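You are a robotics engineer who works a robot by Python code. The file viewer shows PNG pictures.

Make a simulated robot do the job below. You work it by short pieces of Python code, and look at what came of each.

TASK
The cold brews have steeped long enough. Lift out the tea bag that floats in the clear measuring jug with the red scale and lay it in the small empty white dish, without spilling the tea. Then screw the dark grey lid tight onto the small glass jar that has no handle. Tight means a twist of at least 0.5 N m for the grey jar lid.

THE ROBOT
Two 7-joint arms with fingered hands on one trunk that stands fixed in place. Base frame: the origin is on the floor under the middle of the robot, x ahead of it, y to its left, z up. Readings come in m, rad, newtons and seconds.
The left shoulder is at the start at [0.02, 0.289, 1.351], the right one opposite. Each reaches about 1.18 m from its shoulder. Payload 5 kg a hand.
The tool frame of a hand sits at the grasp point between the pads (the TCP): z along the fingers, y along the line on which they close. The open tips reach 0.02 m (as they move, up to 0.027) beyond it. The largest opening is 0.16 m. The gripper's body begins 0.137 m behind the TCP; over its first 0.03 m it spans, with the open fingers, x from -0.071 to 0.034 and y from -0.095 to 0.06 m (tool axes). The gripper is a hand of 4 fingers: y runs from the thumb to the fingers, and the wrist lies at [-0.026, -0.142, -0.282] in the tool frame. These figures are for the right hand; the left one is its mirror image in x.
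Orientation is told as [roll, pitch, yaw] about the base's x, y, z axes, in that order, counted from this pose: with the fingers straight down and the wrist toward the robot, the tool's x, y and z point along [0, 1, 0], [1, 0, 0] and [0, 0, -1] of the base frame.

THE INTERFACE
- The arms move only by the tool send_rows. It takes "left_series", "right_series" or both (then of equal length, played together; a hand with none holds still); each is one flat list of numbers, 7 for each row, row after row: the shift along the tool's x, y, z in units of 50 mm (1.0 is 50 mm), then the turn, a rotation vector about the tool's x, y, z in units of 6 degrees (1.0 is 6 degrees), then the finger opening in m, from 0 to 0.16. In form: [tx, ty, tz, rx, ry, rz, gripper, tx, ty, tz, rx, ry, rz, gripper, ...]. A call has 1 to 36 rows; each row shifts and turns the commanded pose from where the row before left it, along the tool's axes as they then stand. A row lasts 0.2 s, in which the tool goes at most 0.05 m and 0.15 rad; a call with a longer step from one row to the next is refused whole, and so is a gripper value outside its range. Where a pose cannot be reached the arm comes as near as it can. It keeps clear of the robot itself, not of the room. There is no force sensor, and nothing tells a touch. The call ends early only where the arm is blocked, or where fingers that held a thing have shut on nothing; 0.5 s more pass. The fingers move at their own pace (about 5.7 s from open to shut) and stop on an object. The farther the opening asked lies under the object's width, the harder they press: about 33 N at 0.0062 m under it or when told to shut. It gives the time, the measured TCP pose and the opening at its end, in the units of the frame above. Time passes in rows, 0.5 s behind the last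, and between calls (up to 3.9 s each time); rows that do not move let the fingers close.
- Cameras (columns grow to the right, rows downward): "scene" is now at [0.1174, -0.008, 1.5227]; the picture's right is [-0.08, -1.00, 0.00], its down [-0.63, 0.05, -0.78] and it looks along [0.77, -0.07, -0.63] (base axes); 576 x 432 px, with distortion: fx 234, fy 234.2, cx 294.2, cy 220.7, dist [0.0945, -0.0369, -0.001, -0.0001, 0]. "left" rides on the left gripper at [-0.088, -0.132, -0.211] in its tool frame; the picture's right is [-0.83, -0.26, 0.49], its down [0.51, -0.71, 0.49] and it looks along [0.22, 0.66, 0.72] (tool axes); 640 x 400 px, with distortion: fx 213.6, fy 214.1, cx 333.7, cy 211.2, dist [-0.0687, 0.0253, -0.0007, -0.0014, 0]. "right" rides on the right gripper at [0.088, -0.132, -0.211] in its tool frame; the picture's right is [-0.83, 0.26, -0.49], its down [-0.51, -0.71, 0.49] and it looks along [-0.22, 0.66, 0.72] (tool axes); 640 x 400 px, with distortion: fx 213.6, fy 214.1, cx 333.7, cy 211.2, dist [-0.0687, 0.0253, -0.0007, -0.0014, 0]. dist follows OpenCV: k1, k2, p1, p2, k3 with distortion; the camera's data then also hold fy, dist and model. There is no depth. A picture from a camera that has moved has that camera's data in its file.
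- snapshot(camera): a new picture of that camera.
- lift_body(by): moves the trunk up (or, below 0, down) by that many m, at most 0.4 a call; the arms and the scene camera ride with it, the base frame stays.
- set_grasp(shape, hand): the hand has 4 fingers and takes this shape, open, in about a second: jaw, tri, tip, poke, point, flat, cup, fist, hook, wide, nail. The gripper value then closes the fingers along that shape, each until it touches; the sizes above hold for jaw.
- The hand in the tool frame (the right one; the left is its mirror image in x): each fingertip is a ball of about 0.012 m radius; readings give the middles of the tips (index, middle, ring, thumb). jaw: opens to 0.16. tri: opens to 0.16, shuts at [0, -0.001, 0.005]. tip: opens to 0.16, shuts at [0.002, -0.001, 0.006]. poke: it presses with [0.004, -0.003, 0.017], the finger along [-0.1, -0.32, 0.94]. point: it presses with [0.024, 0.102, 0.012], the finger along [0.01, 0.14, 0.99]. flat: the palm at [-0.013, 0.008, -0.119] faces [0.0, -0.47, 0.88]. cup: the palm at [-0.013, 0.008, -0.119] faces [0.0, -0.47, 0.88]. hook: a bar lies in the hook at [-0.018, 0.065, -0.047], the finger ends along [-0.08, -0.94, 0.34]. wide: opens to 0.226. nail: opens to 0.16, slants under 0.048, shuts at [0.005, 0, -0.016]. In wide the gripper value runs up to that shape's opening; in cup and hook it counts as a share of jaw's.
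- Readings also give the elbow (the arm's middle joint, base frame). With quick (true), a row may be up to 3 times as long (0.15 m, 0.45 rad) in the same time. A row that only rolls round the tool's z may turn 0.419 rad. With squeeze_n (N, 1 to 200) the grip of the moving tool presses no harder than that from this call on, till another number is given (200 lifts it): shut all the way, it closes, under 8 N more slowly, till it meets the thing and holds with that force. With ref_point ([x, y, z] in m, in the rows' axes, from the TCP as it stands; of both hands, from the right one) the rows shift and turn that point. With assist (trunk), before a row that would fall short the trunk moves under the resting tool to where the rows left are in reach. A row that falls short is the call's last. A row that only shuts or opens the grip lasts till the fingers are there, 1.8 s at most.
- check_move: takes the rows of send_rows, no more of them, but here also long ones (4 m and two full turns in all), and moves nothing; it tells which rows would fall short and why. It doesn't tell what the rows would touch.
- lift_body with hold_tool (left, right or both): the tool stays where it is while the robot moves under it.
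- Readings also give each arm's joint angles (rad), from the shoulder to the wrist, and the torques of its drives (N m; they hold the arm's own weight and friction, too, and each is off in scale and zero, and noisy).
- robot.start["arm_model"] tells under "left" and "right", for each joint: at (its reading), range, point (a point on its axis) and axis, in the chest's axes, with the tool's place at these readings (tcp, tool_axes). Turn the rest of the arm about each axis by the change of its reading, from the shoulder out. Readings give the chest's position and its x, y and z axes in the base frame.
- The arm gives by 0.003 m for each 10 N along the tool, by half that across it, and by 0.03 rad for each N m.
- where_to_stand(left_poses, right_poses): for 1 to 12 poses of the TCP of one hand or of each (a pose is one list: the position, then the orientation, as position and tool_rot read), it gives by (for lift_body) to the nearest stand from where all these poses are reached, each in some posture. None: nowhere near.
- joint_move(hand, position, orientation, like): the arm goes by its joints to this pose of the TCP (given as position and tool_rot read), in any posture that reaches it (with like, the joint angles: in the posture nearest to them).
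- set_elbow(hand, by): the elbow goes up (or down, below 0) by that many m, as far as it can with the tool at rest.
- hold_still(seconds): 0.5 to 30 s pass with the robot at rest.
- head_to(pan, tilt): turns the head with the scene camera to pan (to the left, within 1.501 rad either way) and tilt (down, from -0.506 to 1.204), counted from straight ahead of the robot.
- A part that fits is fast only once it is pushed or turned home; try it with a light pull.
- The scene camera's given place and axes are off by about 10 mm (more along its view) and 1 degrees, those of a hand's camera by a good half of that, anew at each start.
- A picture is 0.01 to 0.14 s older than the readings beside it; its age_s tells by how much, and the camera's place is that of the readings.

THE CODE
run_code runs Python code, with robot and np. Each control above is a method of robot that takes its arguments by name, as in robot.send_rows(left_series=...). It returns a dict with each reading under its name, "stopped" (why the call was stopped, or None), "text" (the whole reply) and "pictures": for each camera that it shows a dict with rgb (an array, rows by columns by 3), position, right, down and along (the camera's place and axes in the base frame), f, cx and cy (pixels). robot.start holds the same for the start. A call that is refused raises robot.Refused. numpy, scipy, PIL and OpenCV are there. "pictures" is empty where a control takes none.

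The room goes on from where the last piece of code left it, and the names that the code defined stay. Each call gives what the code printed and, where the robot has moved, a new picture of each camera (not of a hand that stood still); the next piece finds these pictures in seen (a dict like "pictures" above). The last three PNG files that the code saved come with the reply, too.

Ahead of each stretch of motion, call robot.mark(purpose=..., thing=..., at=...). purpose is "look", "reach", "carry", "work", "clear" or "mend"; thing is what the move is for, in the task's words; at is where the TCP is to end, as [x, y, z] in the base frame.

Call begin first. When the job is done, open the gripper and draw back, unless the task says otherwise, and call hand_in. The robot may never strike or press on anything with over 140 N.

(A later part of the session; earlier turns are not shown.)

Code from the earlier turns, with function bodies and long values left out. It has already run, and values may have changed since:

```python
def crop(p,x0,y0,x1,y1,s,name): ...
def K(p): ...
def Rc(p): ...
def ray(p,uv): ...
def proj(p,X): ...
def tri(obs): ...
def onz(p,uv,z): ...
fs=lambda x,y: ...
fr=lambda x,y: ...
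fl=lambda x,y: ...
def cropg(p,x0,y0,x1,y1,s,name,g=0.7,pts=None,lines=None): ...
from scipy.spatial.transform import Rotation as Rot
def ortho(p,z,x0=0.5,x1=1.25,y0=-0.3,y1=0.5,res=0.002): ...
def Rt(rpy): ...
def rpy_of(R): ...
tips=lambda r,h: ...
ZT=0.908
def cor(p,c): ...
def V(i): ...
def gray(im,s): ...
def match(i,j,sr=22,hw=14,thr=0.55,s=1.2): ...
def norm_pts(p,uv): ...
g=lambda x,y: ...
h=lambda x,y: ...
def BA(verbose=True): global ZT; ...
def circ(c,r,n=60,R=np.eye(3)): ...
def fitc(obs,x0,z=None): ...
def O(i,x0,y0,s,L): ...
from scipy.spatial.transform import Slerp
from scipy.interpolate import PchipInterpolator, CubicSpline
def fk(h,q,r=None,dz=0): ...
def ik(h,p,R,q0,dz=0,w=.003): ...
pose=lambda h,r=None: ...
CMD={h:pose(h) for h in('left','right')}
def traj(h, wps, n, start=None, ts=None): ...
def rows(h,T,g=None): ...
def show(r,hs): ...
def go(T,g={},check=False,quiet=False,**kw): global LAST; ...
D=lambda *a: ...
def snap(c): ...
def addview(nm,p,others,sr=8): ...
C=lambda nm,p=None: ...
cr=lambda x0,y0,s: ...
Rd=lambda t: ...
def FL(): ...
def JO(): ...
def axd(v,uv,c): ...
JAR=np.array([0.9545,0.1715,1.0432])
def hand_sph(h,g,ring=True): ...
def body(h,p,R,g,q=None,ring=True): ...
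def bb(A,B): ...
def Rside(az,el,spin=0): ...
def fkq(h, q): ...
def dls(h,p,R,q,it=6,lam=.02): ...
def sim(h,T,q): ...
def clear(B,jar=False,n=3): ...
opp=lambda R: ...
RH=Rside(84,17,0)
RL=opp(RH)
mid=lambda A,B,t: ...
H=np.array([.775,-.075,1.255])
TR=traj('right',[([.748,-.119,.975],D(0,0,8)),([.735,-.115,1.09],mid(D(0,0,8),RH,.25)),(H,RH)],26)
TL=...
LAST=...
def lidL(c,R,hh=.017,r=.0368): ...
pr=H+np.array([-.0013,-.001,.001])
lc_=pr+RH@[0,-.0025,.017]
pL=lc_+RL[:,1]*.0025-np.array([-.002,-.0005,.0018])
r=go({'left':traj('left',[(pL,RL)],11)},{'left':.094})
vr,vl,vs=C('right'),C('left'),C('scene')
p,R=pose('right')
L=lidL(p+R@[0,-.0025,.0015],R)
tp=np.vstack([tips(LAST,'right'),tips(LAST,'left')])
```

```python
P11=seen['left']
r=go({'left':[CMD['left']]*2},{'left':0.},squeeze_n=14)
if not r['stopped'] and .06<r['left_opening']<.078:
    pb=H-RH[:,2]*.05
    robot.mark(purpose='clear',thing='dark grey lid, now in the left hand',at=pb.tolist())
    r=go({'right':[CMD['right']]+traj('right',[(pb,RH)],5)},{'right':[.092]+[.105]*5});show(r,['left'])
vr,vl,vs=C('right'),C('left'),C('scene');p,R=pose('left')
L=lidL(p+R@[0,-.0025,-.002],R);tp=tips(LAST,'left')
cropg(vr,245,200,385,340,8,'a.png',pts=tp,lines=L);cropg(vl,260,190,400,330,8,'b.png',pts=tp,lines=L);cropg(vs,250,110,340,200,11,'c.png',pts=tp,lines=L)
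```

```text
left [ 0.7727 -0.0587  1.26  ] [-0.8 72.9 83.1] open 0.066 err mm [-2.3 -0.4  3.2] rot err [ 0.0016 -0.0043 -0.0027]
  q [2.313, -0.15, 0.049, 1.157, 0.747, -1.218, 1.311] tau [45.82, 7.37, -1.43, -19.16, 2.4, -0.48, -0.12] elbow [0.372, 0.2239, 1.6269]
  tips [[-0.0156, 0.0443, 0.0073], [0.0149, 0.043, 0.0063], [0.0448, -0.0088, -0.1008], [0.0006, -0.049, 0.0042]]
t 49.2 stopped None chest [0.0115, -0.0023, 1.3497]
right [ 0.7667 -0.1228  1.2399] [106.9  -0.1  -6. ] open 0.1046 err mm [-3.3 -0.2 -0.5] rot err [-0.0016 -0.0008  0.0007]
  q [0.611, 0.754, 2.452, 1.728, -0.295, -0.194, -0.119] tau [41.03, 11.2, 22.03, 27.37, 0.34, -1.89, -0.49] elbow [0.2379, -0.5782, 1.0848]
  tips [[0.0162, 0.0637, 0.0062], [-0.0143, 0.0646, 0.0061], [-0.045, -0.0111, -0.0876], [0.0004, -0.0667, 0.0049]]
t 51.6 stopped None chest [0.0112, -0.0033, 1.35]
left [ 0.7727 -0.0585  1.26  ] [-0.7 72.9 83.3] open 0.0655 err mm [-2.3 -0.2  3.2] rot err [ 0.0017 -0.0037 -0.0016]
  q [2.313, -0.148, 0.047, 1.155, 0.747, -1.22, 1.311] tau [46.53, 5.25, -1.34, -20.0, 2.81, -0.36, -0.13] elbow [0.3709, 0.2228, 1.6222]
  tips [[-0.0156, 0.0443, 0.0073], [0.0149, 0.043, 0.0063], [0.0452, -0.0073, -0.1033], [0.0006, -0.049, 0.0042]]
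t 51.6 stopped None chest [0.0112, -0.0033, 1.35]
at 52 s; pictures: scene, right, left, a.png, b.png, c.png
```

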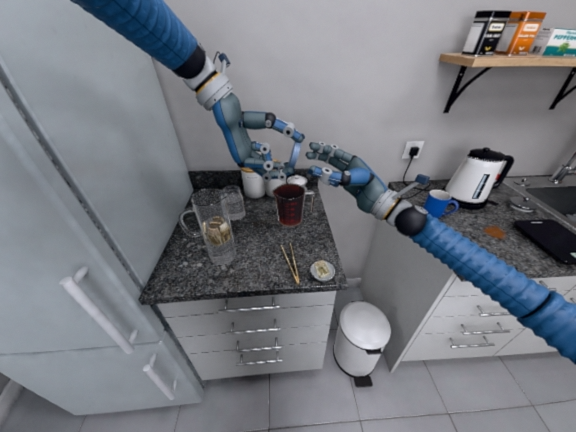

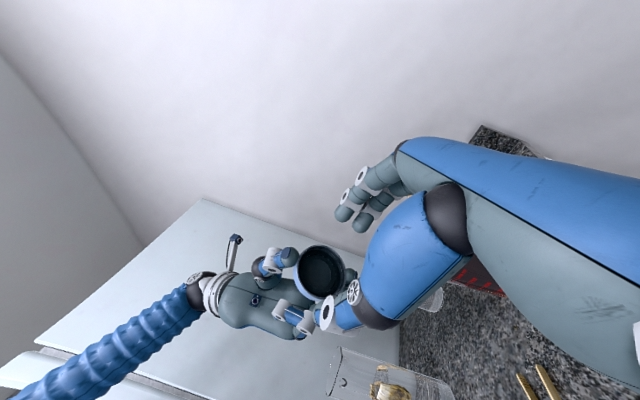

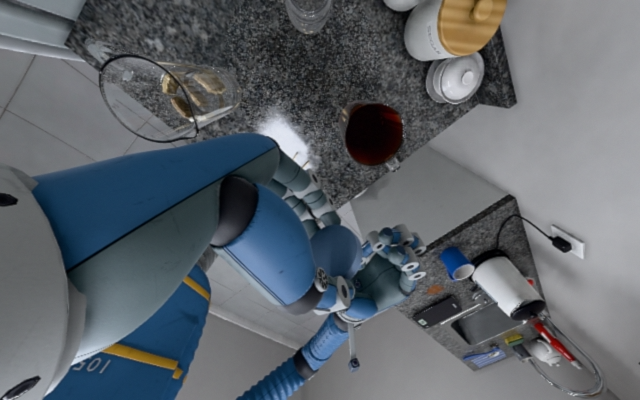

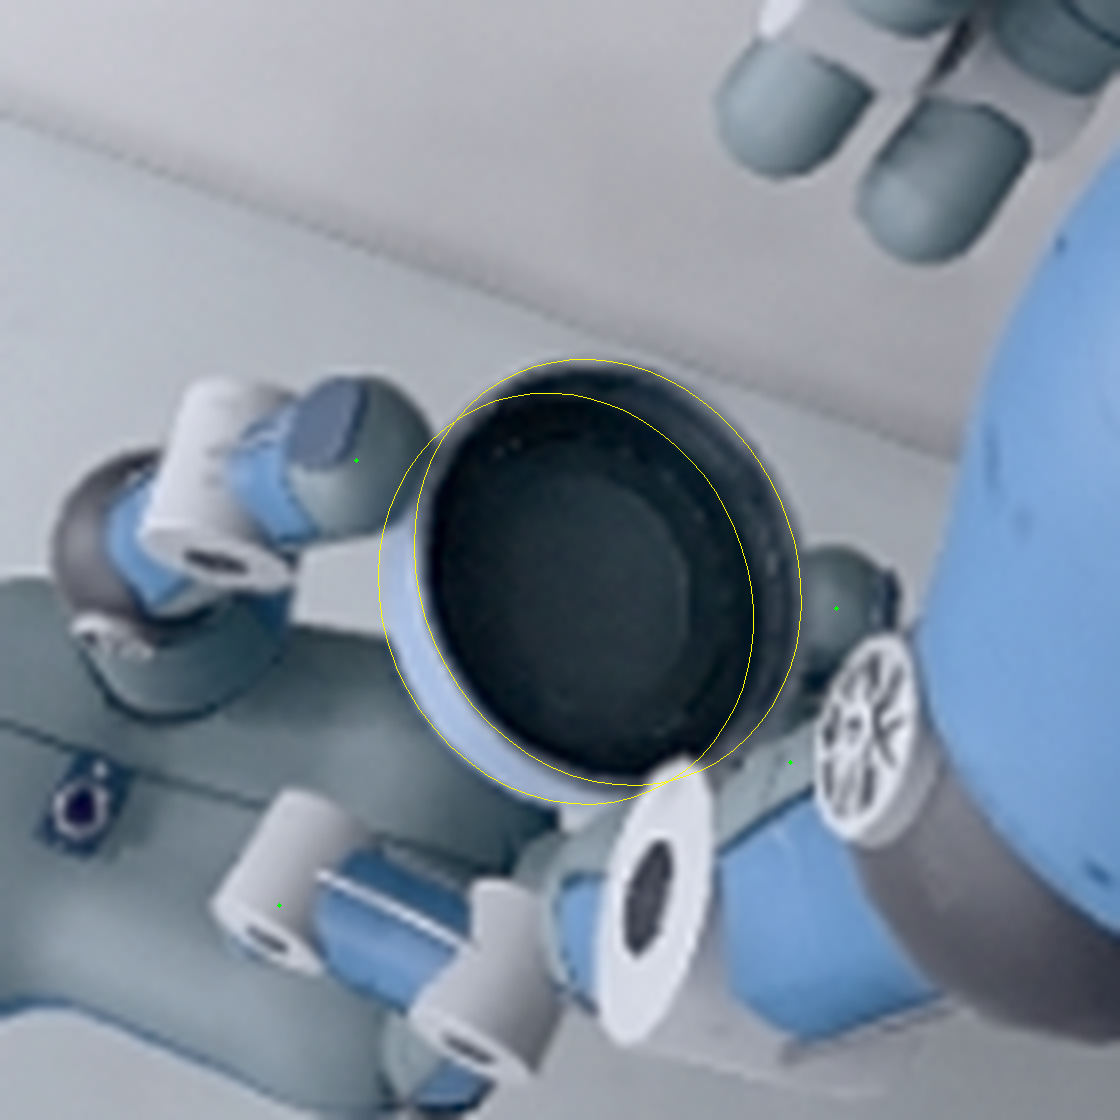

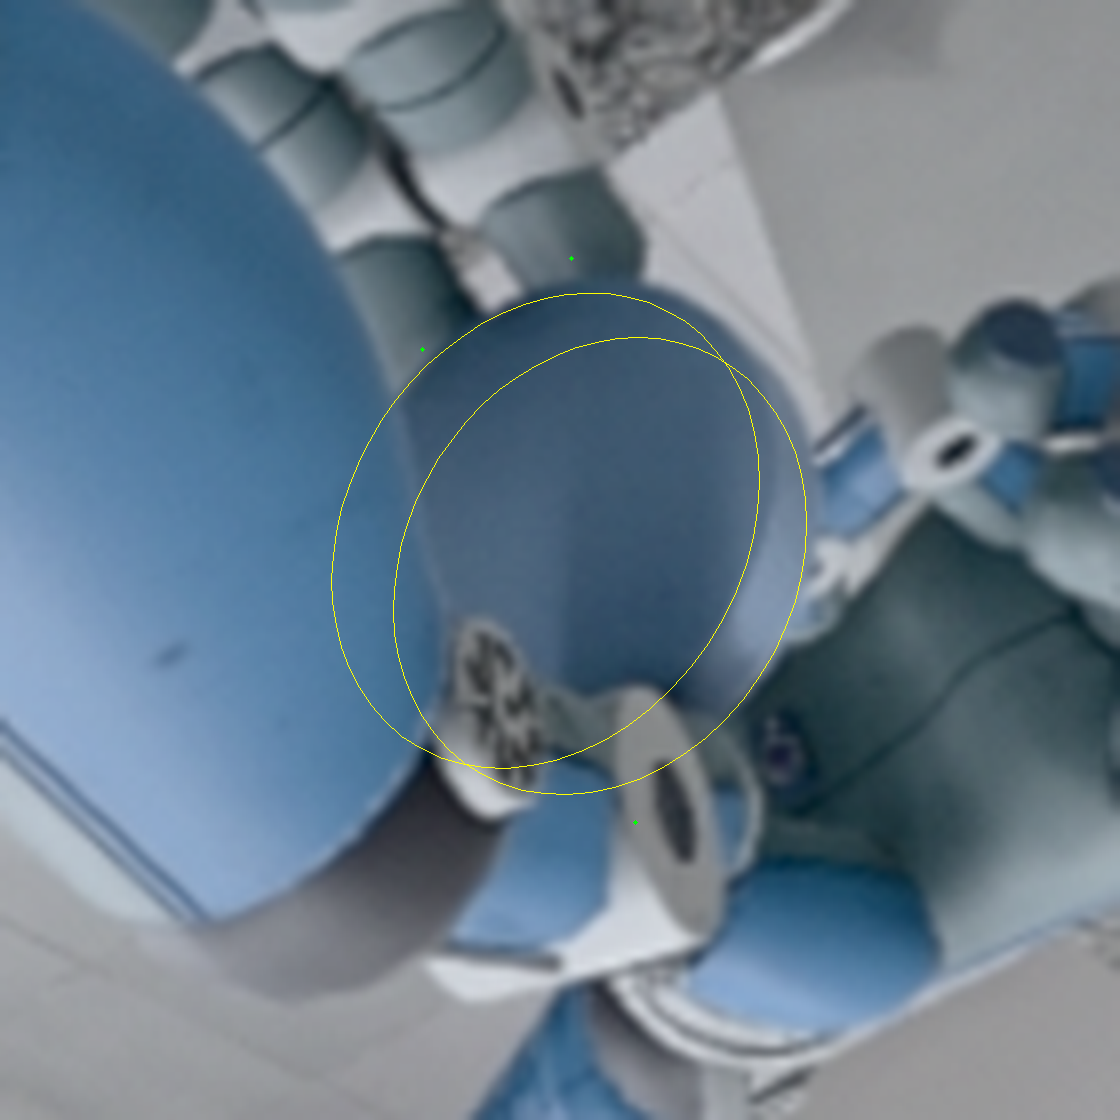

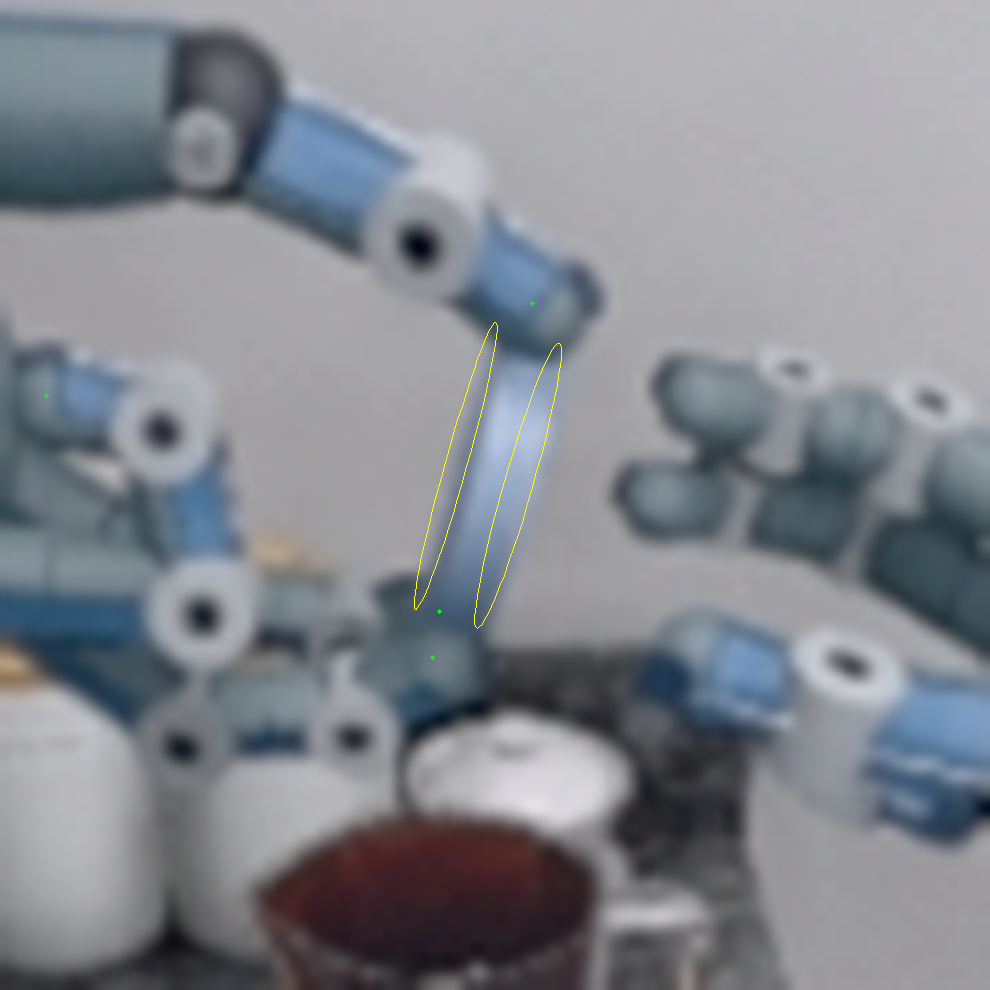

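```python
addview('left',seen['left'],[1,2,4,8,10]);BA()
def hand_sph(h,g,ring=False):
    y=g/2+.012;s=[(0,-y,.005,.0145),(0,-y*.85-.012,-.024,.018),(0,-y*.6-.025,-.05,.016),(0,-y*.3-.04,-.077,.02),(0,-.058,-.10,.026),(0,-.06,-.13,.026)]
    for x in(.015,-.016,-.048):
        if x>-.04 or ring: s+=[(x,y,.006,.0125),(x,y*.9+.014,-.017,.0135),(x,y*.62+.035,-.048,.016),(x,y*.3+.042,-.078,.015)]
        else: s+=[(x,.05,-.055,.017),(x,.015,-.055,.015),(x,-.01,-.085,.013),(x,.046,-.08,.015)]
        s+=[(x-.003,.043,-.113,.024),(x-.003,.015,-.135,.027),(x-.003,-.015,-.152,.028),(x-.003,-.045,-.168,.03),(x-.003,-.07,-.18,.03)]
    s+=[(.088,-.134,-.215,.018),(.06,-.137,-.222,.012),(.035,-.125,-.235,.015)]
    s+=[(-.026,-.142+.6*t,-.282+.8*t,.048) for t in(0,.04,.075)]
    s=np.array(s)
    if h=='left':s[:,0]*=-1
    return s
def drawB(v,B,x0,y0,x1,y1,s,name):
    L=[]
    for b in B:
        d=b[:3]-v['position'];n=np.linalg.norm(d);d/=n
        if d@v['along']<.45:continue
        u=np.cross(d,[0,0,1.]);u/=np.linalg.norm(u);L.append(circ(b[:3],b[3],R=np.array([u,np.cross(d,u),d]).T))
    cropg(v,x0,y0,x1,y1,s,name,lines=L)
qR=np.array(LAST['right_joint angles']);qL=np.array(LAST['left_joint angles'])
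BR=body('right',*pose('right'),.104,qR,False);BL=body('left',*pose('left'),.07,qL,False)
drawB(vs,np.vstack([BR,BL]),110,0,510,280,4,'a.png')
drawB(vr,BL[:30],160,210,380,370,5,'b.png')
L=[circ(JAR,.0306),circ([.911,-.06,1.056],.0585),circ([.718,.189,1.161],.046),circ([.718,.189,ZT],.044)]
cropg(V(11),80,0,440,200,4.5,'c.png',lines=L,pts=np.array([[.91,.007,1.055],[.7334,.1345,1.157]]))
```

```text
11 1 99
11 2 90
11 4 103
11 8 85
11 10 165
{'scene': array([ 0.0036, -0.0107, -0.0031,  0.0089, -0.0011, -0.0105]), 'right': array([-0.0052,  0.0012,  0.005 , -0.003 , -0.0044,  0.0012]), 'left': array([ 0.0024,  0.0029,  0.    , -0.0081,  0.0054, -0.0006])} ZT 0.9106162104841039 0.0009010866987346889 [0.16, 0.11, 0.1, 0.1, 0.12, 0.18, 0.12, 0.17, 0.14, 0.16, 0.19, 0.15, 0.11, 0.13, 0.15, 0.19, 0.15, 0.12, 0.22, 0.14, 0.16, 0.17, 0.18, 0.13, 0.19, 0.14, 0.2, 0.27, 0.27, 0.31, 0.22, 0.19, 0.28, 0.22, 0.18, 0.19] [-0.5  0.5 -0.4  0.5 -0.1  0.  -0.2 -0.  -0.3 -0.1 -0.4 -0.2  0.1 -0.6  0.1 -0.6  0.2 -1.2] vc max 1.7370944584194
at 52 s; pictures: a.png, b.png, c.png
```

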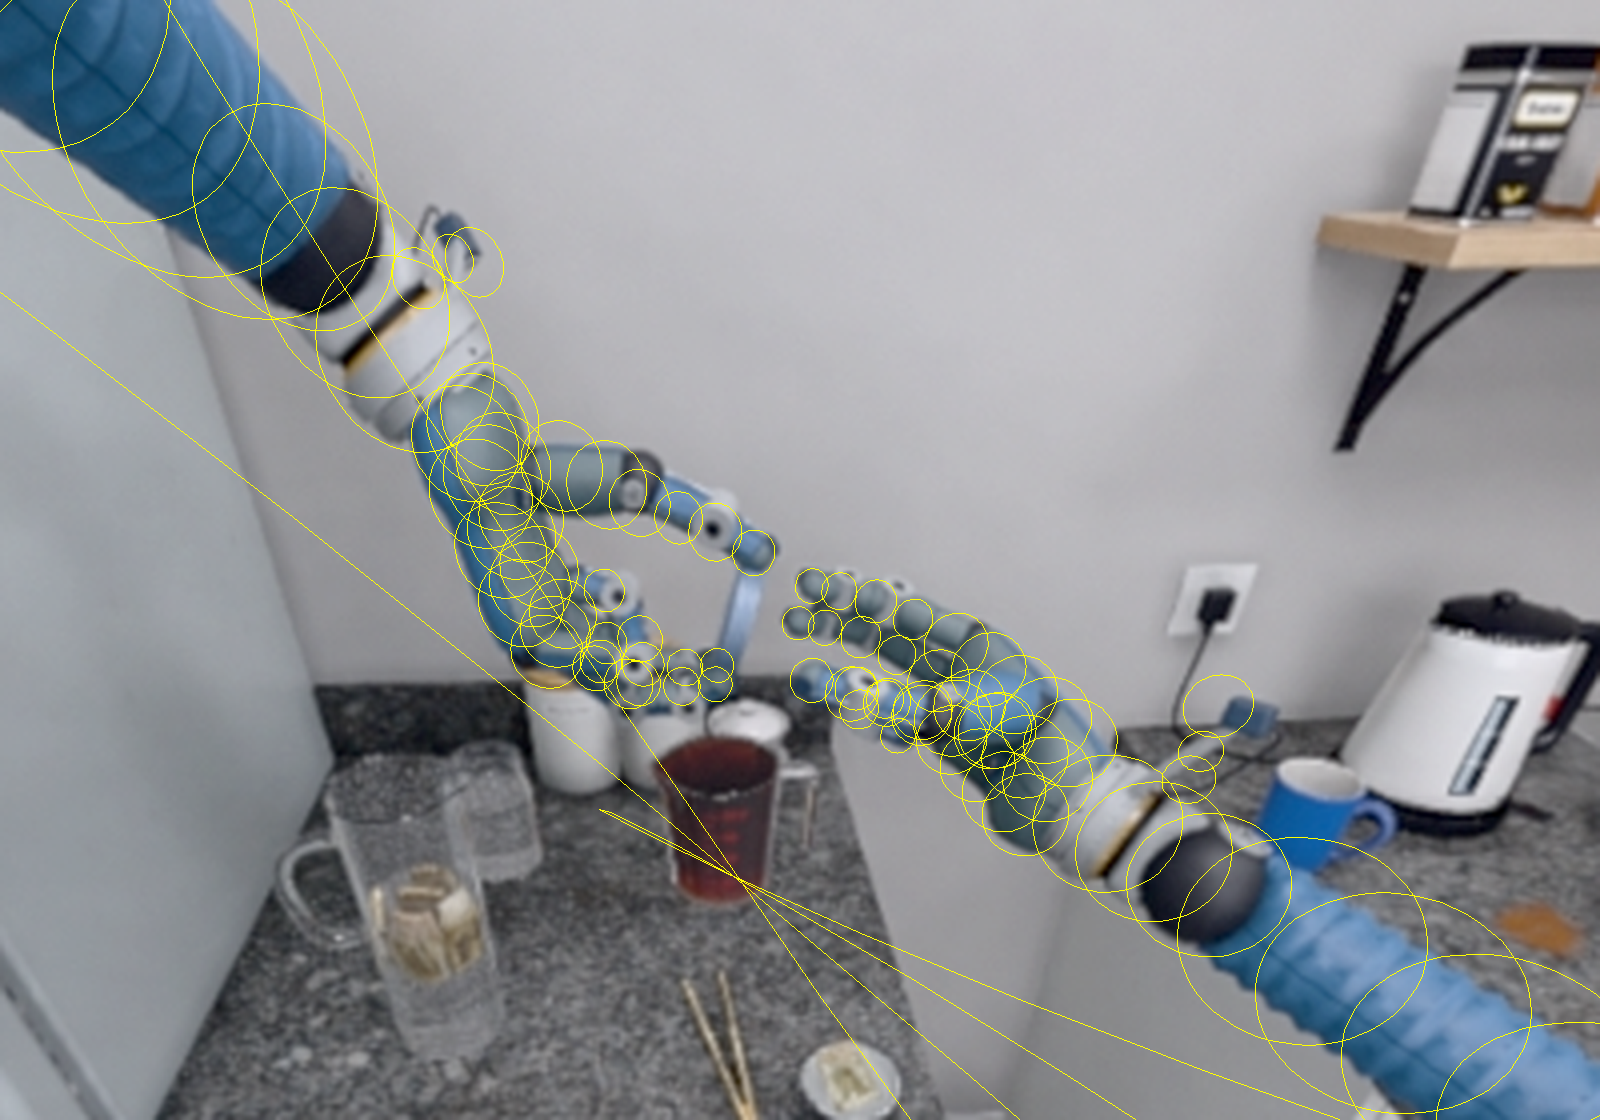

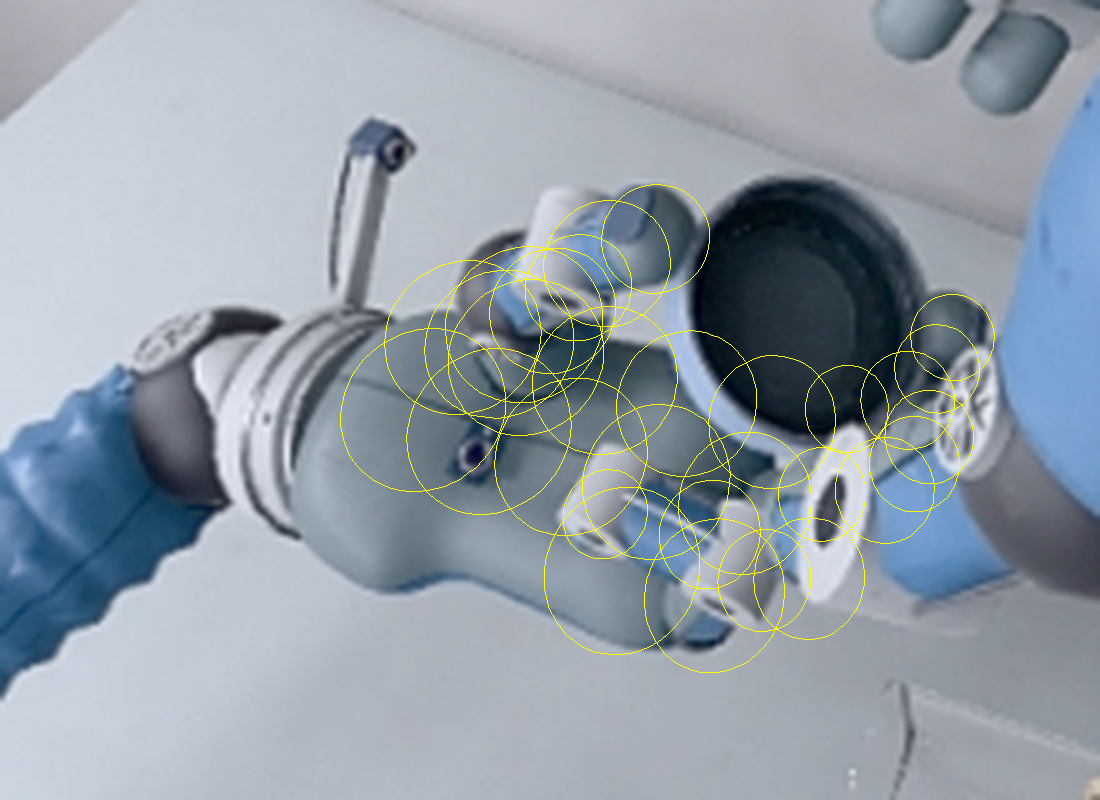

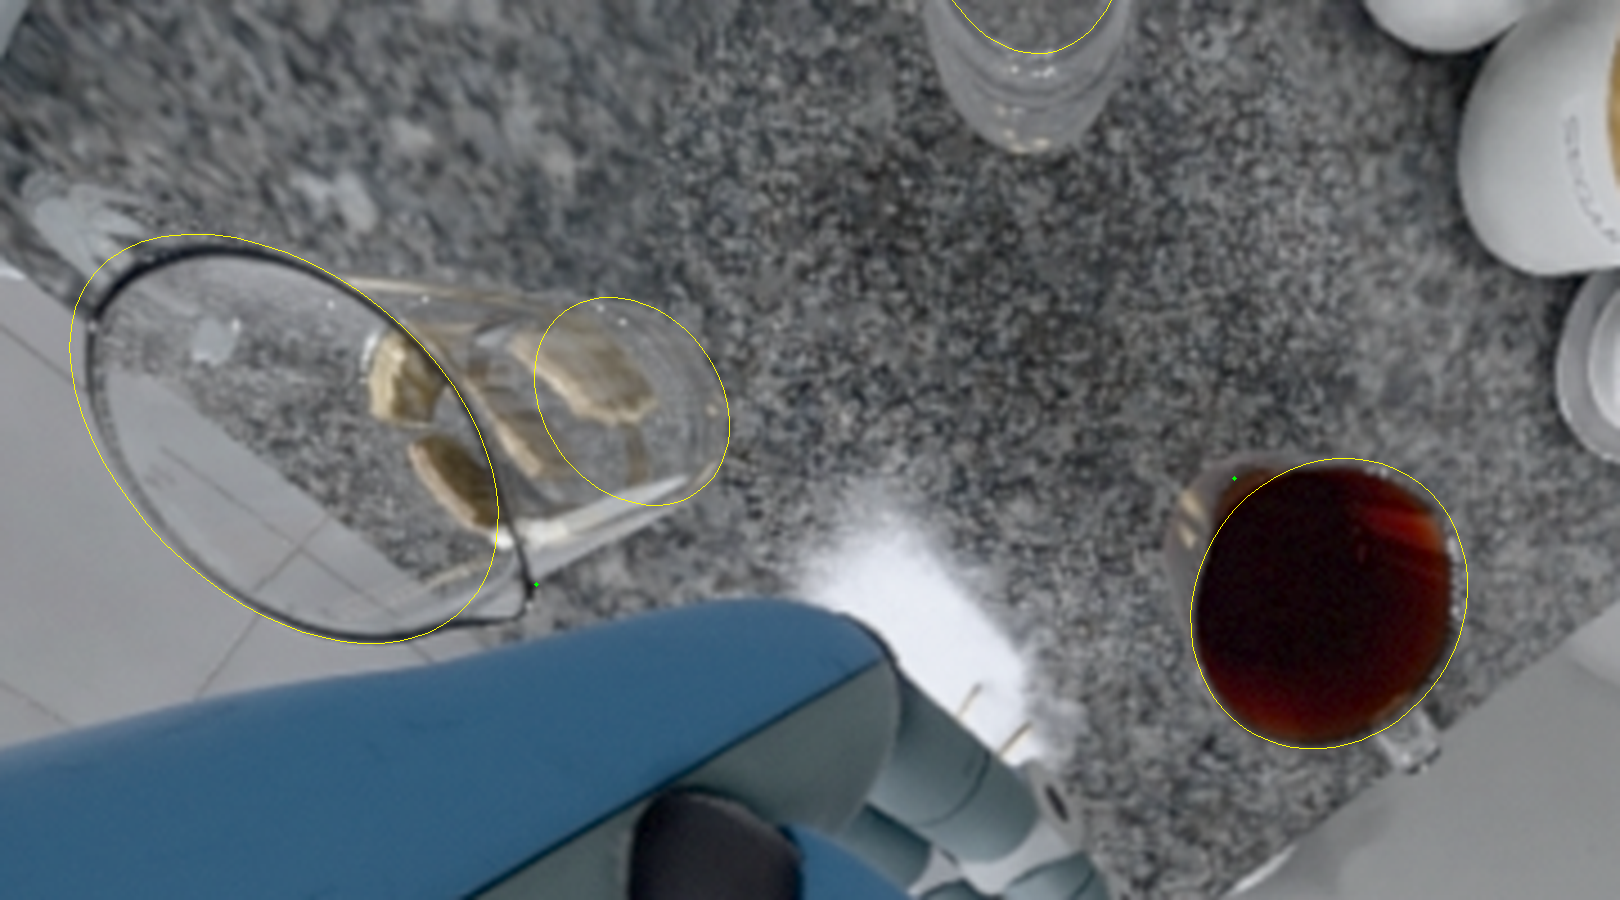

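```python
_hs=hand_sph
def hand_sph(h,g,ring=False):
    s=_hs('right',g,ring);s[-6]=(.092,-.146,-.226,.019);s[-5]=(.07,-.145,-.238,.015)
    s[(s[:,2]<-.13)&(s[:,2]>-.17),3]+=.005;s[3:6,1]-=.005
    s=np.vstack([s,[-.035,-.072,-.197,.046]])
    if h=='left':s[:,0]*=-1
    return s
def body(h,p,R,g,q=None,ring=False):
    s=hand_sph(h,g,ring);o=np.c_[p+s[:,:3]@R.T,s[:,3]]
    if q is not None:
        _,_,P,_=fk(h,q)
        o=np.vstack([o]+[[*(P[5]+(P[4]-P[5])*t),.05+.01*t] for t in np.linspace(.2,1.4,7)]+[[*(P[1]+(P[3]-P[1])*t),.075] for t in np.linspace(.3,1,5)])
    return o
def clr(B,jar=False):
    d={};f=lambda a,b:(np.where((a>0)&(b>0),np.hypot(a,b),np.maximum(a,b))-B[:,3])
    cy={'jug':(.911,-.06,.046+.0135*(np.clip(B[:,2]+.1*B[:,3],ZT,1.057)-ZT)/.146,1.057),'jugh':(.905,-.145,.02,1.05),'pit':(.720,.187,.046,1.163),'pith':(.722,.265,.028,1.12),'can1':(1.125,.1,.052,1.085),'can2':(1.13,-.003,.052,1.085),'dish':(.617,-.148,.041,.935),'tongs':(.67,-.06,.09,.922)}
    if jar:cy['jar']=(JAR[0],JAR[1],np.where(B[:,2]>1.035,.034,.0385),JAR[2])
    for k,(x,y,r,z) in cy.items(): d[k]=f(np.hypot(B[:,0]-x,B[:,1]-y)-r,B[:,2]-z)
    for k,c,r in(('spout',(.91,-.005,1.047),.015),('pits',(.728,.143,1.15),.015)):d[k]=np.linalg.norm(B[:,:3]-c,axis=1)-r-B[:,3]
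    d['fridge']=f(.5-B[:,0],.403-B[:,1]);d['top']=f(.565-B[:,0],B[:,2]-ZT)
    return d
def clear(B,jar=False,n=3): return sorted([(round(float(v.min()),3),k,int(v.argmin())) for k,v in clr(B,jar).items()])[:n]
cropg(V(10),295,5,370,80,13,'a.png',lines=[circ(JAR,.0306)]);cropg(V(8),210,0,300,110,9,'b.png',lines=[circ(JAR,.0306),circ([*JAR[:2],1.01],.038),circ([*JAR[:2],ZT],.036)])
for az in(48,51,54):
  for el in(-8,-12,-16):
    R=Rside(az,el);p=np.array([JAR[0],JAR[1],.978])-R[:,2]*.006
    Q,e=sim('right',traj('right',[(p,R)],20),qR);q=Q[-1]
    B=body('right',p,R,.10,q)
    print(az,el,q.round(2),round(e,4),fk('right',q)[2][3].round(2),clear(B,n=4),[bb(body('right',p,R,.077,q),body('left',JAR+[0,0,.001],D(0,0,y),.095)) for y in(-25,0,25,50)])
```

```text
48 -8 [ 0.74 -0.14  2.32  0.9  -0.98  0.53 -0.19] 0.0 [ 0.33 -0.21  1.04] [(0.005, 'top', 29), (0.016, 'pit', 33), (0.02, 'tongs', 40), (0.032, 'pits', 33)] [0.022, 0.026, 0.032, 0.038]
48 -12 [ 0.82 -0.07  2.14  0.94 -0.73  0.64 -0.28] 0.0 [ 0.36 -0.23  1.06] [(0.008, 'pit', 33), (0.015, 'pits', 33), (0.015, 'top', 29), (0.032, 'spout', 10)] [0.021, 0.022, 0.029, 0.033]
48 -16 [ 0.9  -0.03  2.    0.98 -0.53  0.72 -0.33] 0.0 [ 0.38 -0.25  1.08] [(-0.002, 'pits', 33), (-0.0, 'pit', 33), (0.021, 'top', 24), (0.031, 'spout', 10)] [0.019, 0.019, 0.024, 0.028]
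51 -8 [ 0.74 -0.11  2.32  0.91 -0.96  0.46 -0.22] 0.0 [ 0.34 -0.22  1.04] [(0.005, 'top', 29), (0.02, 'tongs', 40), (0.029, 'pit', 33), (0.03, 'spout', 11)] [0.021, 0.026, 0.03, 0.039]
51 -12 [ 0.83 -0.05  2.13  0.95 -0.69  0.57 -0.29] 0.0 [ 0.36 -0.24  1.06] [(0.015, 'top', 29), (0.021, 'pit', 33), (0.022, 'pits', 33), (0.027, 'spout', 11)] [0.019, 0.023, 0.027, 0.034]
51 -16 [ 0.91 -0.    1.98  0.99 -0.49  0.66 -0.34] 0.0 [ 0.38 -0.26  1.09] [(0.006, 'pits', 33), (0.012, 'pit', 33), (0.021, 'top', 24), (0.025, 'spout', 11)] [0.017, 0.019, 0.023, 0.029]
54 -8 [ 0.74 -0.1   2.34  0.91 -0.93  0.39 -0.25] 0.0 [ 0.34 -0.22  1.04] [(0.005, 'top', 29), (0.019, 'tongs', 37), (0.025, 'spout', 11), (0.027, 'jug', 11)] [0.02, 0.025, 0.029, 0.04]
54 -12 [ 0.84 -0.02  2.11  0.95 -0.66  0.51 -0.3 ] 0.0 [ 0.37 -0.25  1.06] [(0.015, 'top', 29), (0.021, 'spout', 11), (0.025, 'jug', 29), (0.031, 'pits', 33)] [0.018, 0.023, 0.026, 0.034]
54 -16 [ 0.93  0.02  1.95  0.99 -0.46  0.6  -0.34] 0.0 [ 0.39 -0.27  1.09] [(0.016, 'pits', 33), (0.02, 'spout', 11), (0.021, 'top', 24), (0.023, 'jug', 29)] [0.016, 0.02, 0.022, 0.03]
at 52 s; pictures: a.png, b.png
```

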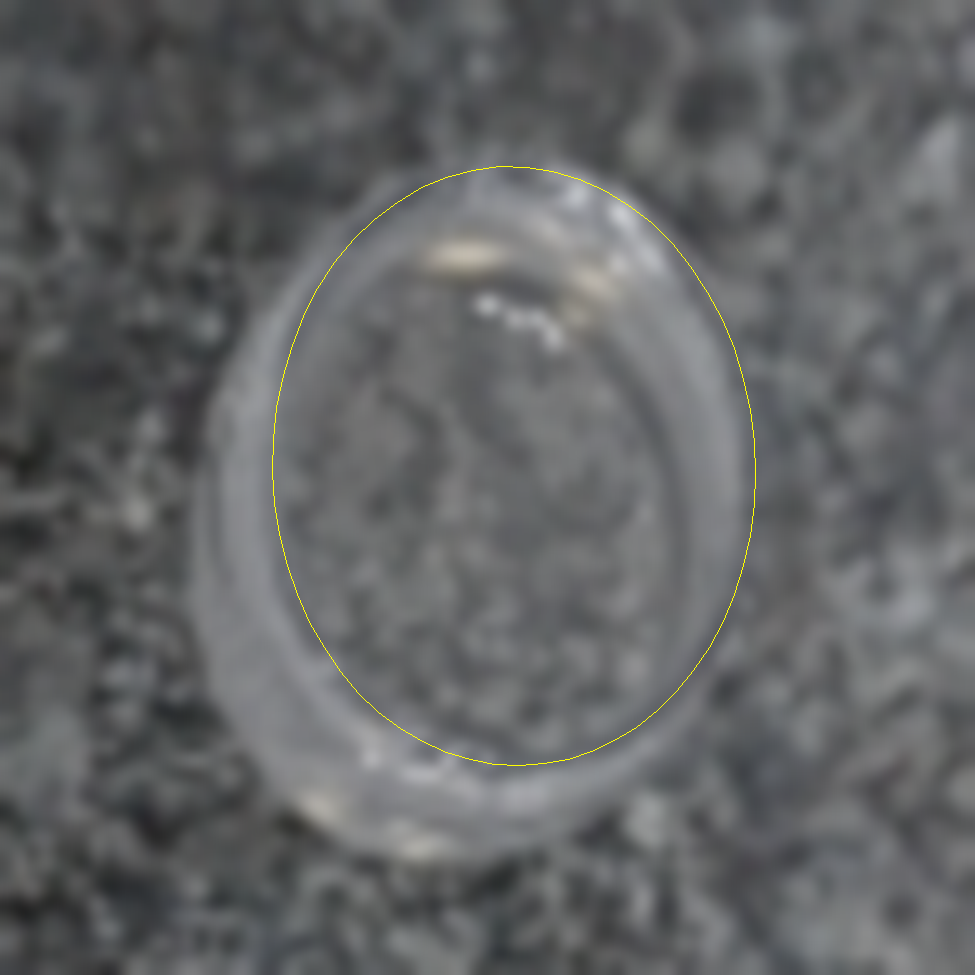

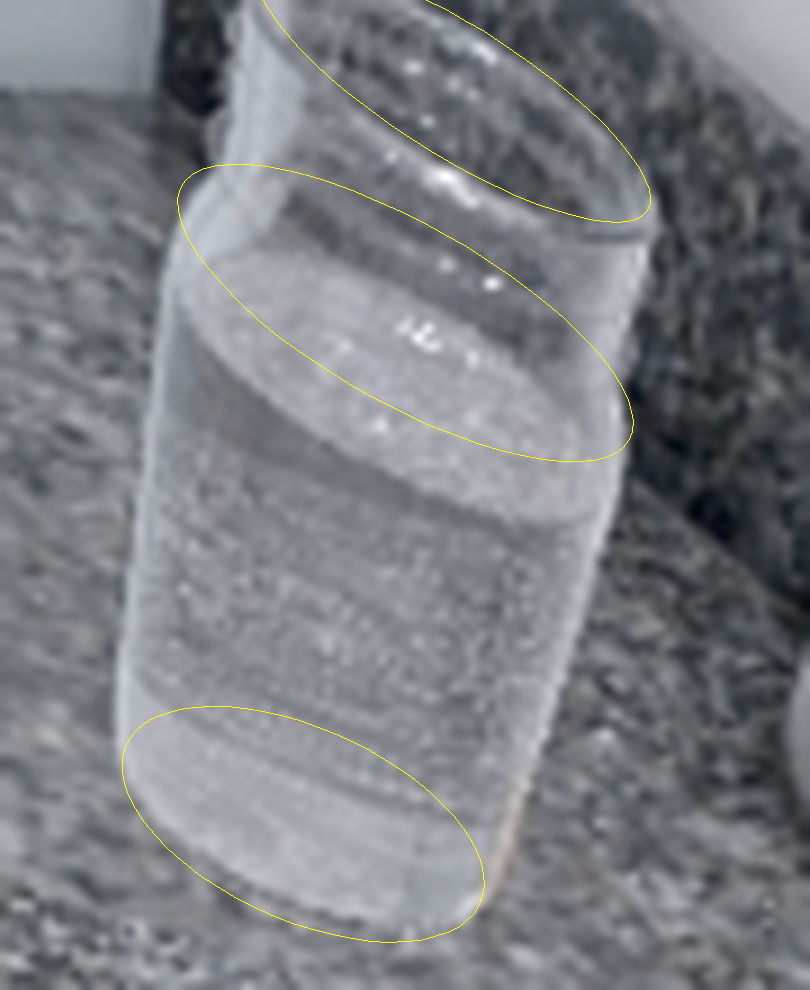

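```python
from scipy.optimize import minimize
def JO2(): return JO()+O(8,210,0,9,[(262,20),(310,85),(380,143),(450,183),(530,218),(600,237),(648,220),(625,160),(560,100),(485,50)])
j=fitc(JO2(),[.96,.17,1.04,.03]);print(j);JAR=j[0][:3].copy()
RJ=Rside(52.5,-13);pJ=np.array([JAR[0],JAR[1],.978])-RJ[:,2]*.004+RJ[:,1]*.001
def mk(x,n=32):
    return traj('right',[(x[0:3],Rside(*(x[3:5]*300))),(x[5:8],Rside(*(x[8:10]*300))),(x[10:13],Rside(*(x[13:15]*300))),(pJ,RJ)],n)
x0=np.r_[.85,0.0,1.17,66/300,-2/300, .91,.115,1.06,55/300,-8/300, .925,.135,.995,52/300,-12/300]
def cost(x):
    T=mk(x,30);c=0
    for p,R in T:
        d=clr(body('right',p,R,.105),True)
        for k,v in d.items(): c+=(np.maximum(0,{'jar':.012,'top':.015}.get(k,.028)-v)**2).sum()
    P=np.array([CMD['right'][0]]+[t[0] for t in T]);W=P[1:]+np.array([t[1]@[-.026,-.142,-.282] for t in T])
    return c*1e3+60*((np.diff(P,2,axis=0)**2).sum()+(np.diff(W,2,axis=0)**2).sum())*10+((x-x0)**2).sum()*10
o=minimize(cost,x0,method='L-BFGS-B',options=dict(maxiter=60,eps=1e-4));xb=o.x;print(o.fun,cost(x0),xb.reshape(3,5)*[1,1,1,300,300])
TR=mk(xb);Q,e=sim('right',TR,qR)
RL1=D(0,0,48)
TL=traj('left',[([.85,.06,1.25],mid(RL,RL1,.4)),([.945,.165,1.17],mid(RL,RL1,.92)),(JAR+[0,0,.06],RL1)],32)
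QL,eL=sim('left',TL,qL);print(e,eL)
for k in range(1,32,2):
    A,B=body('right',*TR[k],.105,Q[k]),body('left',*TL[k],.07,QL[k]);print(k,TR[k][0].round(3),clear(A,True),clear(B,n=2),bb(A,B),QL[k][3].round(2))
```

```text
(array([0.9535, 0.1705, 1.0413, 0.0308]), np.float64(0.0006))
0.8684710565210391 83.41667782511922 [[ 0.8206  0.0406  1.1804 56.5946  8.8004]
 [ 0.8828  0.1374  1.0697 48.0055 -0.4165]
 [ 0.9254  0.154   0.9889 46.1118 -8.4386]]
1.1482289217829335e-08 4.814016627054459e-05
1 [ 0.771 -0.118  1.24 ] [(0.127, 'jugh', 28), (0.128, 'jug', 24), (0.157, 'top', 41)] [(0.085, 'pits', 28), (0.089, 'pit', 28)] 0.057 1.09
3 [ 0.773 -0.105  1.239] [(0.124, 'jug', 24), (0.124, 'jugh', 28), (0.159, 'top', 41)] [(0.083, 'pits', 28), (0.086, 'pit', 28)] 0.055 1.05
5 [ 0.777 -0.085  1.236] [(0.115, 'jug', 24), (0.118, 'jugh', 28), (0.16, 'top', 41)] [(0.084, 'pits', 28), (0.086, 'pit', 28)] 0.054 0.99
7 [ 0.784 -0.06   1.229] [(0.104, 'jug', 24), (0.112, 'jugh', 28), (0.154, 'spout', 24)] [(0.087, 'pits', 24), (0.09, 'pit', 28)] 0.053 0.92
9 [ 0.793 -0.03   1.218] [(0.09, 'jug', 24), (0.105, 'jugh', 28), (0.132, 'spout', 24)] [(0.085, 'pit', 24), (0.087, 'pits', 24)] 0.054 0.83
11 [0.804 0.001 1.203] [(0.074, 'jug', 24), (0.094, 'pits', 0), (0.1, 'jugh', 28)] [(0.088, 'pit', 24), (0.097, 'pits', 24)] 0.057 0.72
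13 [0.817 0.033 1.185] [(0.056, 'jug', 28), (0.059, 'pits', 0), (0.067, 'pit', 0)] [(0.098, 'pit', 24), (0.116, 'pits', 24)] 0.061 0.61
15 [0.833 0.067 1.161] [(0.035, 'pits', 1), (0.037, 'jug', 28), (0.04, 'pit', 0)] [(0.114, 'pit', 24), (0.134, 'pits', 15)] 0.065 0.49
17 [0.852 0.102 1.126] [(0.023, 'jug', 28), (0.026, 'pit', 1), (0.032, 'pits', 1)] [(0.132, 'pit', 25), (0.139, 'fridge', 51)] 0.076 0.36
19 [0.873 0.129 1.088] [(0.025, 'spout', 17), (0.026, 'pit', 3), (0.027, 'jug', 19)] [(0.138, 'fridge', 51), (0.141, 'pit', 25)] 0.094 0.29
21 [0.892 0.142 1.051] [(0.018, 'jar', 15), (0.024, 'pit', 4), (0.025, 'spout', 18)] [(0.137, 'fridge', 28), (0.141, 'can1', 6)] 0.114 0.34
23 [0.909 0.148 1.011] [(0.011, 'jar', 6), (0.025, 'spout', 10), (0.027, 'jug', 10)] [(0.128, 'can1', 6), (0.137, 'fridge', 28)] 0.13 0.45
25 [0.925 0.154 0.989] [(0.009, 'jar', 6), (0.016, 'top', 29), (0.026, 'spout', 10)] [(0.114, 'can1', 6), (0.138, 'fridge', 28)] 0.125 0.52
27 [0.939 0.16  0.982] [(0.01, 'jar', 6), (0.014, 'top', 29), (0.025, 'spout', 10)] [(0.103, 'can1', 6), (0.13, 'spout', 0)] 0.098 0.57
29 [0.948 0.165 0.979] [(0.012, 'jar', 0), (0.016, 'top', 29), (0.025, 'pit', 33)] [(0.098, 'can1', 6), (0.122, 'spout', 0)] 0.077 0.6
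31 [0.952 0.167 0.979] [(0.011, 'jar', 0), (0.017, 'top', 24), (0.023, 'pits', 33)] [(0.096, 'can1', 6), (0.12, 'spout', 0)] 0.069 0.6
at 52 s; pictures: none, as the robot has not moved
```

```python
def pathf(W):
    P=np.array([w[0] for w in W],float);Rs=Rot.from_matrix([w[1] for w in W])
    d=np.linalg.norm(np.diff(P,axis=0),axis=1)+.25*(Rs[:-1].inv()*Rs[1:]).magnitude()+1e-6
    s=np.r_[0,np.cumsum(d)]/d.sum();s[-1]=1
    def f(a,b,n):
        u=np.arange(1,n+1)/n;u=np.clip(a+(b-a)*u*u*(3-2*u),0,1)
        return list(zip(PchipInterpolator(s,P)(u),Slerp(s,Rs)(u).as_matrix()))
    return f,s
x=xb;WR=[CMD['right'],(x[0:3]+[0,0,.005],Rside(*(x[3:5]*300-[0,3]))),(x[5:8],Rside(*(x[8:10]*300))),(x[10:13],Rside(*(x[13:15]*300))),(pJ,RJ)]
fR,sR=pathf(WR);TR=fR(0,sR[2],22);Q,e=sim('right',TR,qR)
RL1=D(0,0,46)
TL=traj('left',[([.845,.065,1.24],mid(RL,RL1,.55)),(JAR+[0,0,.105],RL1)],22);QL,eL=sim('left',TL,qL)
ok=True
for k in range(1,22,2):
    A,B=body('right',*TR[k],.107,Q[k]),body('left',*TL[k],.07,QL[k]);print(k,clear(A,True,2),clear(B,n=1),bb(A,B),QL[k][3].round(2))
    ok&=clear(A)[0][0]>.02 and clear(B)[0][0]>.04 and bb(A,B)>.03
go({'right':TR,'left':TL},check=True)
if ok:
    robot.mark(purpose='carry',thing='dark grey lid to the small glass jar, right hand toward the jar',at=TL[-1][0].tolist())
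    r=go({'right':TR,'left':TL},{'right':.108})
```

```text
1 [(0.127, 'jugh', 28), (0.128, 'jug', 24)] [(0.085, 'pits', 28)] 0.058 1.08
3 [(0.121, 'jug', 24), (0.123, 'jugh', 28)] [(0.085, 'pits', 28)] 0.059 1.03
5 [(0.111, 'jug', 24), (0.117, 'jugh', 28)] [(0.088, 'pits', 24)] 0.058 0.95
7 [(0.097, 'jug', 24), (0.11, 'jugh', 28)] [(0.086, 'pit', 24)] 0.055 0.87
9 [(0.081, 'jug', 24), (0.098, 'pits', 0)] [(0.092, 'pit', 24)] 0.052 0.79
11 [(0.059, 'pits', 0), (0.065, 'jug', 24)] [(0.107, 'pit', 24)] 0.048 0.73
13 [(0.034, 'pits', 1), (0.038, 'pit', 0)] [(0.119, 'pit', 25)] 0.042 0.69
15 [(0.025, 'jug', 28), (0.025, 'pit', 1)] [(0.127, 'pit', 25)] 0.04 0.67
17 [(0.025, 'pit', 1), (0.026, 'jug', 28)] [(0.127, 'can1', 6)] 0.04 0.65
19 [(0.024, 'pit', 3), (0.025, 'spout', 17)] [(0.113, 'can1', 6)] 0.042 0.62
21 [(0.023, 'pit', 4), (0.025, 'spout', 18)] [(0.108, 'can1', 6)] 0.043 0.61
every row is in reach
left fingertips at the last pose, as now bent (base frame): [[0.994, 0.191, 1.143], [0.971, 0.212, 1.144], [0.915, 0.197, 1.252], [0.918, 0.135, 1.146]]
right fingertips at the last pose, as now bent (base frame): [[0.933, 0.098, 1.087], [0.934, 0.097, 1.056], [0.815, 0.079, 1.026], [0.836, 0.184, 1.071]]
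right [0.8799 0.1367 1.0713] [ 89.6  -0.1 -42.1] open 0.1088 err mm [-2.9 -0.7  1.6] rot err [-0.001  -0.0018 -0.0011]
  q [0.684, 0.087, 2.162, 1.396, -0.806, 0.763, -0.232] tau [47.11, -10.86, 13.68, 34.87, -3.18, -1.28, -0.41] elbow [0.3202, -0.3016, 1.0152]
  tips [[0.017, 0.0659, 0.006], [-0.0147, 0.0666, 0.0053], [-0.045, -0.0111, -0.0876], [-0.0001, -0.0673, 0.0058]]
left [0.9518 0.172  1.1476] [-0.1  0.1 46.1] open 0.0655 err mm [-1.7  1.5  1.3] rot err [-0.0021  0.0007  0.0011]
  q [2.009, -0.384, -0.367, 0.71, -0.08, -0.981, 1.117] tau [53.44, 5.04, -11.36, -19.87, -2.26, 1.98, 0.29] elbow [0.4122, 0.132, 1.4979]
  tips [[-0.0156, 0.0443, 0.0073], [0.0149, 0.043, 0.0063], [0.0452, -0.0073, -0.1033], [-0.0012, -0.0495, 0.005]]
t 57.0 stopped None chest [0.0127, 0.0003, 1.3496]
at 57 s; pictures: scene, right, left
```

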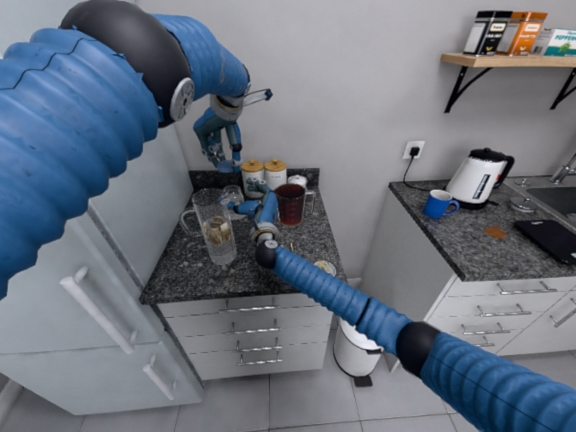

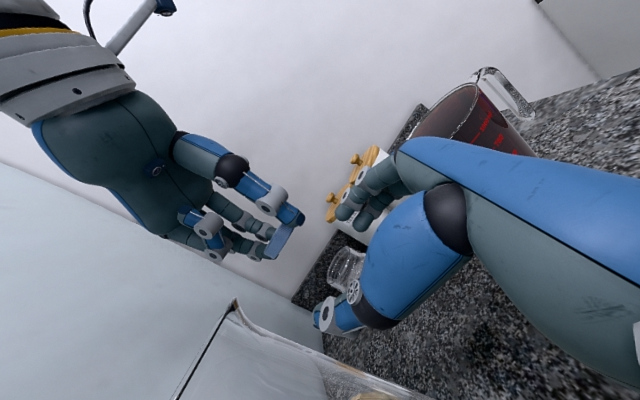

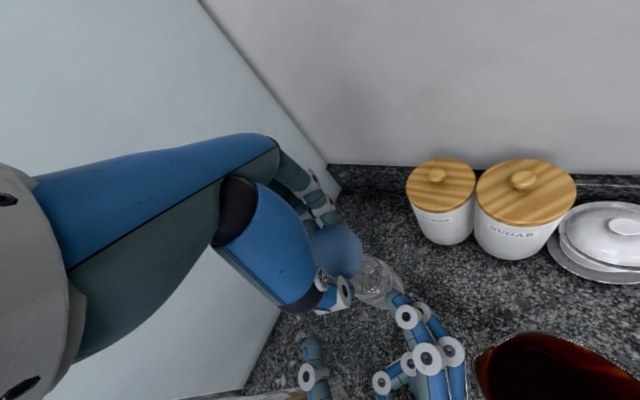

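```python
addview('left',seen['left'],[1,3,4,10,11]);BA()
vr,vl,vs=C('right',seen['right']),V(12),C('scene',seen['scene']);p,R=pose('left');P13=seen['right']
L=lidL(p+R@[-.0005,-.002,0],R,.0165)+[circ(JAR,.0308),circ([*JAR[:2],1.005],.038),circ([*JAR[:2],ZT],.036),circ([.911,-.06,1.056],.0585)]
cropg(vr,250,190,390,310,8,'a.png',lines=L);cropg(vl,290,205,430,325,8,'b.png',lines=L);cropg(vs,170,130,330,290,7,'c.png',lines=L)
print(tri([(vr,(236,298)),(V(11),(80+524/4.5,614/4.5)),(V(2),fl(303,447))]), tri([(vl,(473,362)),(V(4),(245+305/7,180+345/7))]))
qR=np.array(LAST['right_joint angles']);qL=np.array(LAST['left_joint angles'])
```

```text
12 1 53
12 3 91
12 4 87
12 10 91
12 11 67
{'scene': array([ 0.0035, -0.0106, -0.0036,  0.0089, -0.0006, -0.0103]), 'right': array([-0.005 ,  0.0013,  0.0051, -0.0034, -0.0044,  0.0015]), 'left': array([ 0.0022,  0.0035,  0.0001, -0.0075,  0.0059,  0.0002])} ZT 0.9101766356466794 0.0008542798863301659 [0.16, 0.11, 0.1, 0.09, 0.12, 0.17, 0.12, 0.18, 0.14, 0.16, 0.18, 0.15, 0.11, 0.13, 0.15, 0.19, 0.15, 0.12, 0.22, 0.15, 0.17, 0.17, 0.18, 0.12, 0.19, 0.14, 0.22, 0.27, 0.28, 0.36, 0.23, 0.2, 0.26, 0.23, 0.19, 0.18, 0.42, 0.28, 0.4, 0.28, 0.29] [-0.5  0.5 -0.4  0.5 -0.1 -0.  -0.3 -0.  -0.4 -0.1 -0.5 -0.2 -0.1 -0.7 -0.1 -0.7  0.1 -1.3] vc max 1.9105836198562431
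(array([0.7264, 0.1313, 1.1587]), [array([-4.1,  2.2]), array([ 0.5, -1.1]), array([ 1.3, -0.2])]) (array([0.9094, 0.007 , 1.054 ]), [array([-0.5, -0.2]), array([0.3, 0.2])])
at 57 s; pictures: a.png, b.png, c.png
```

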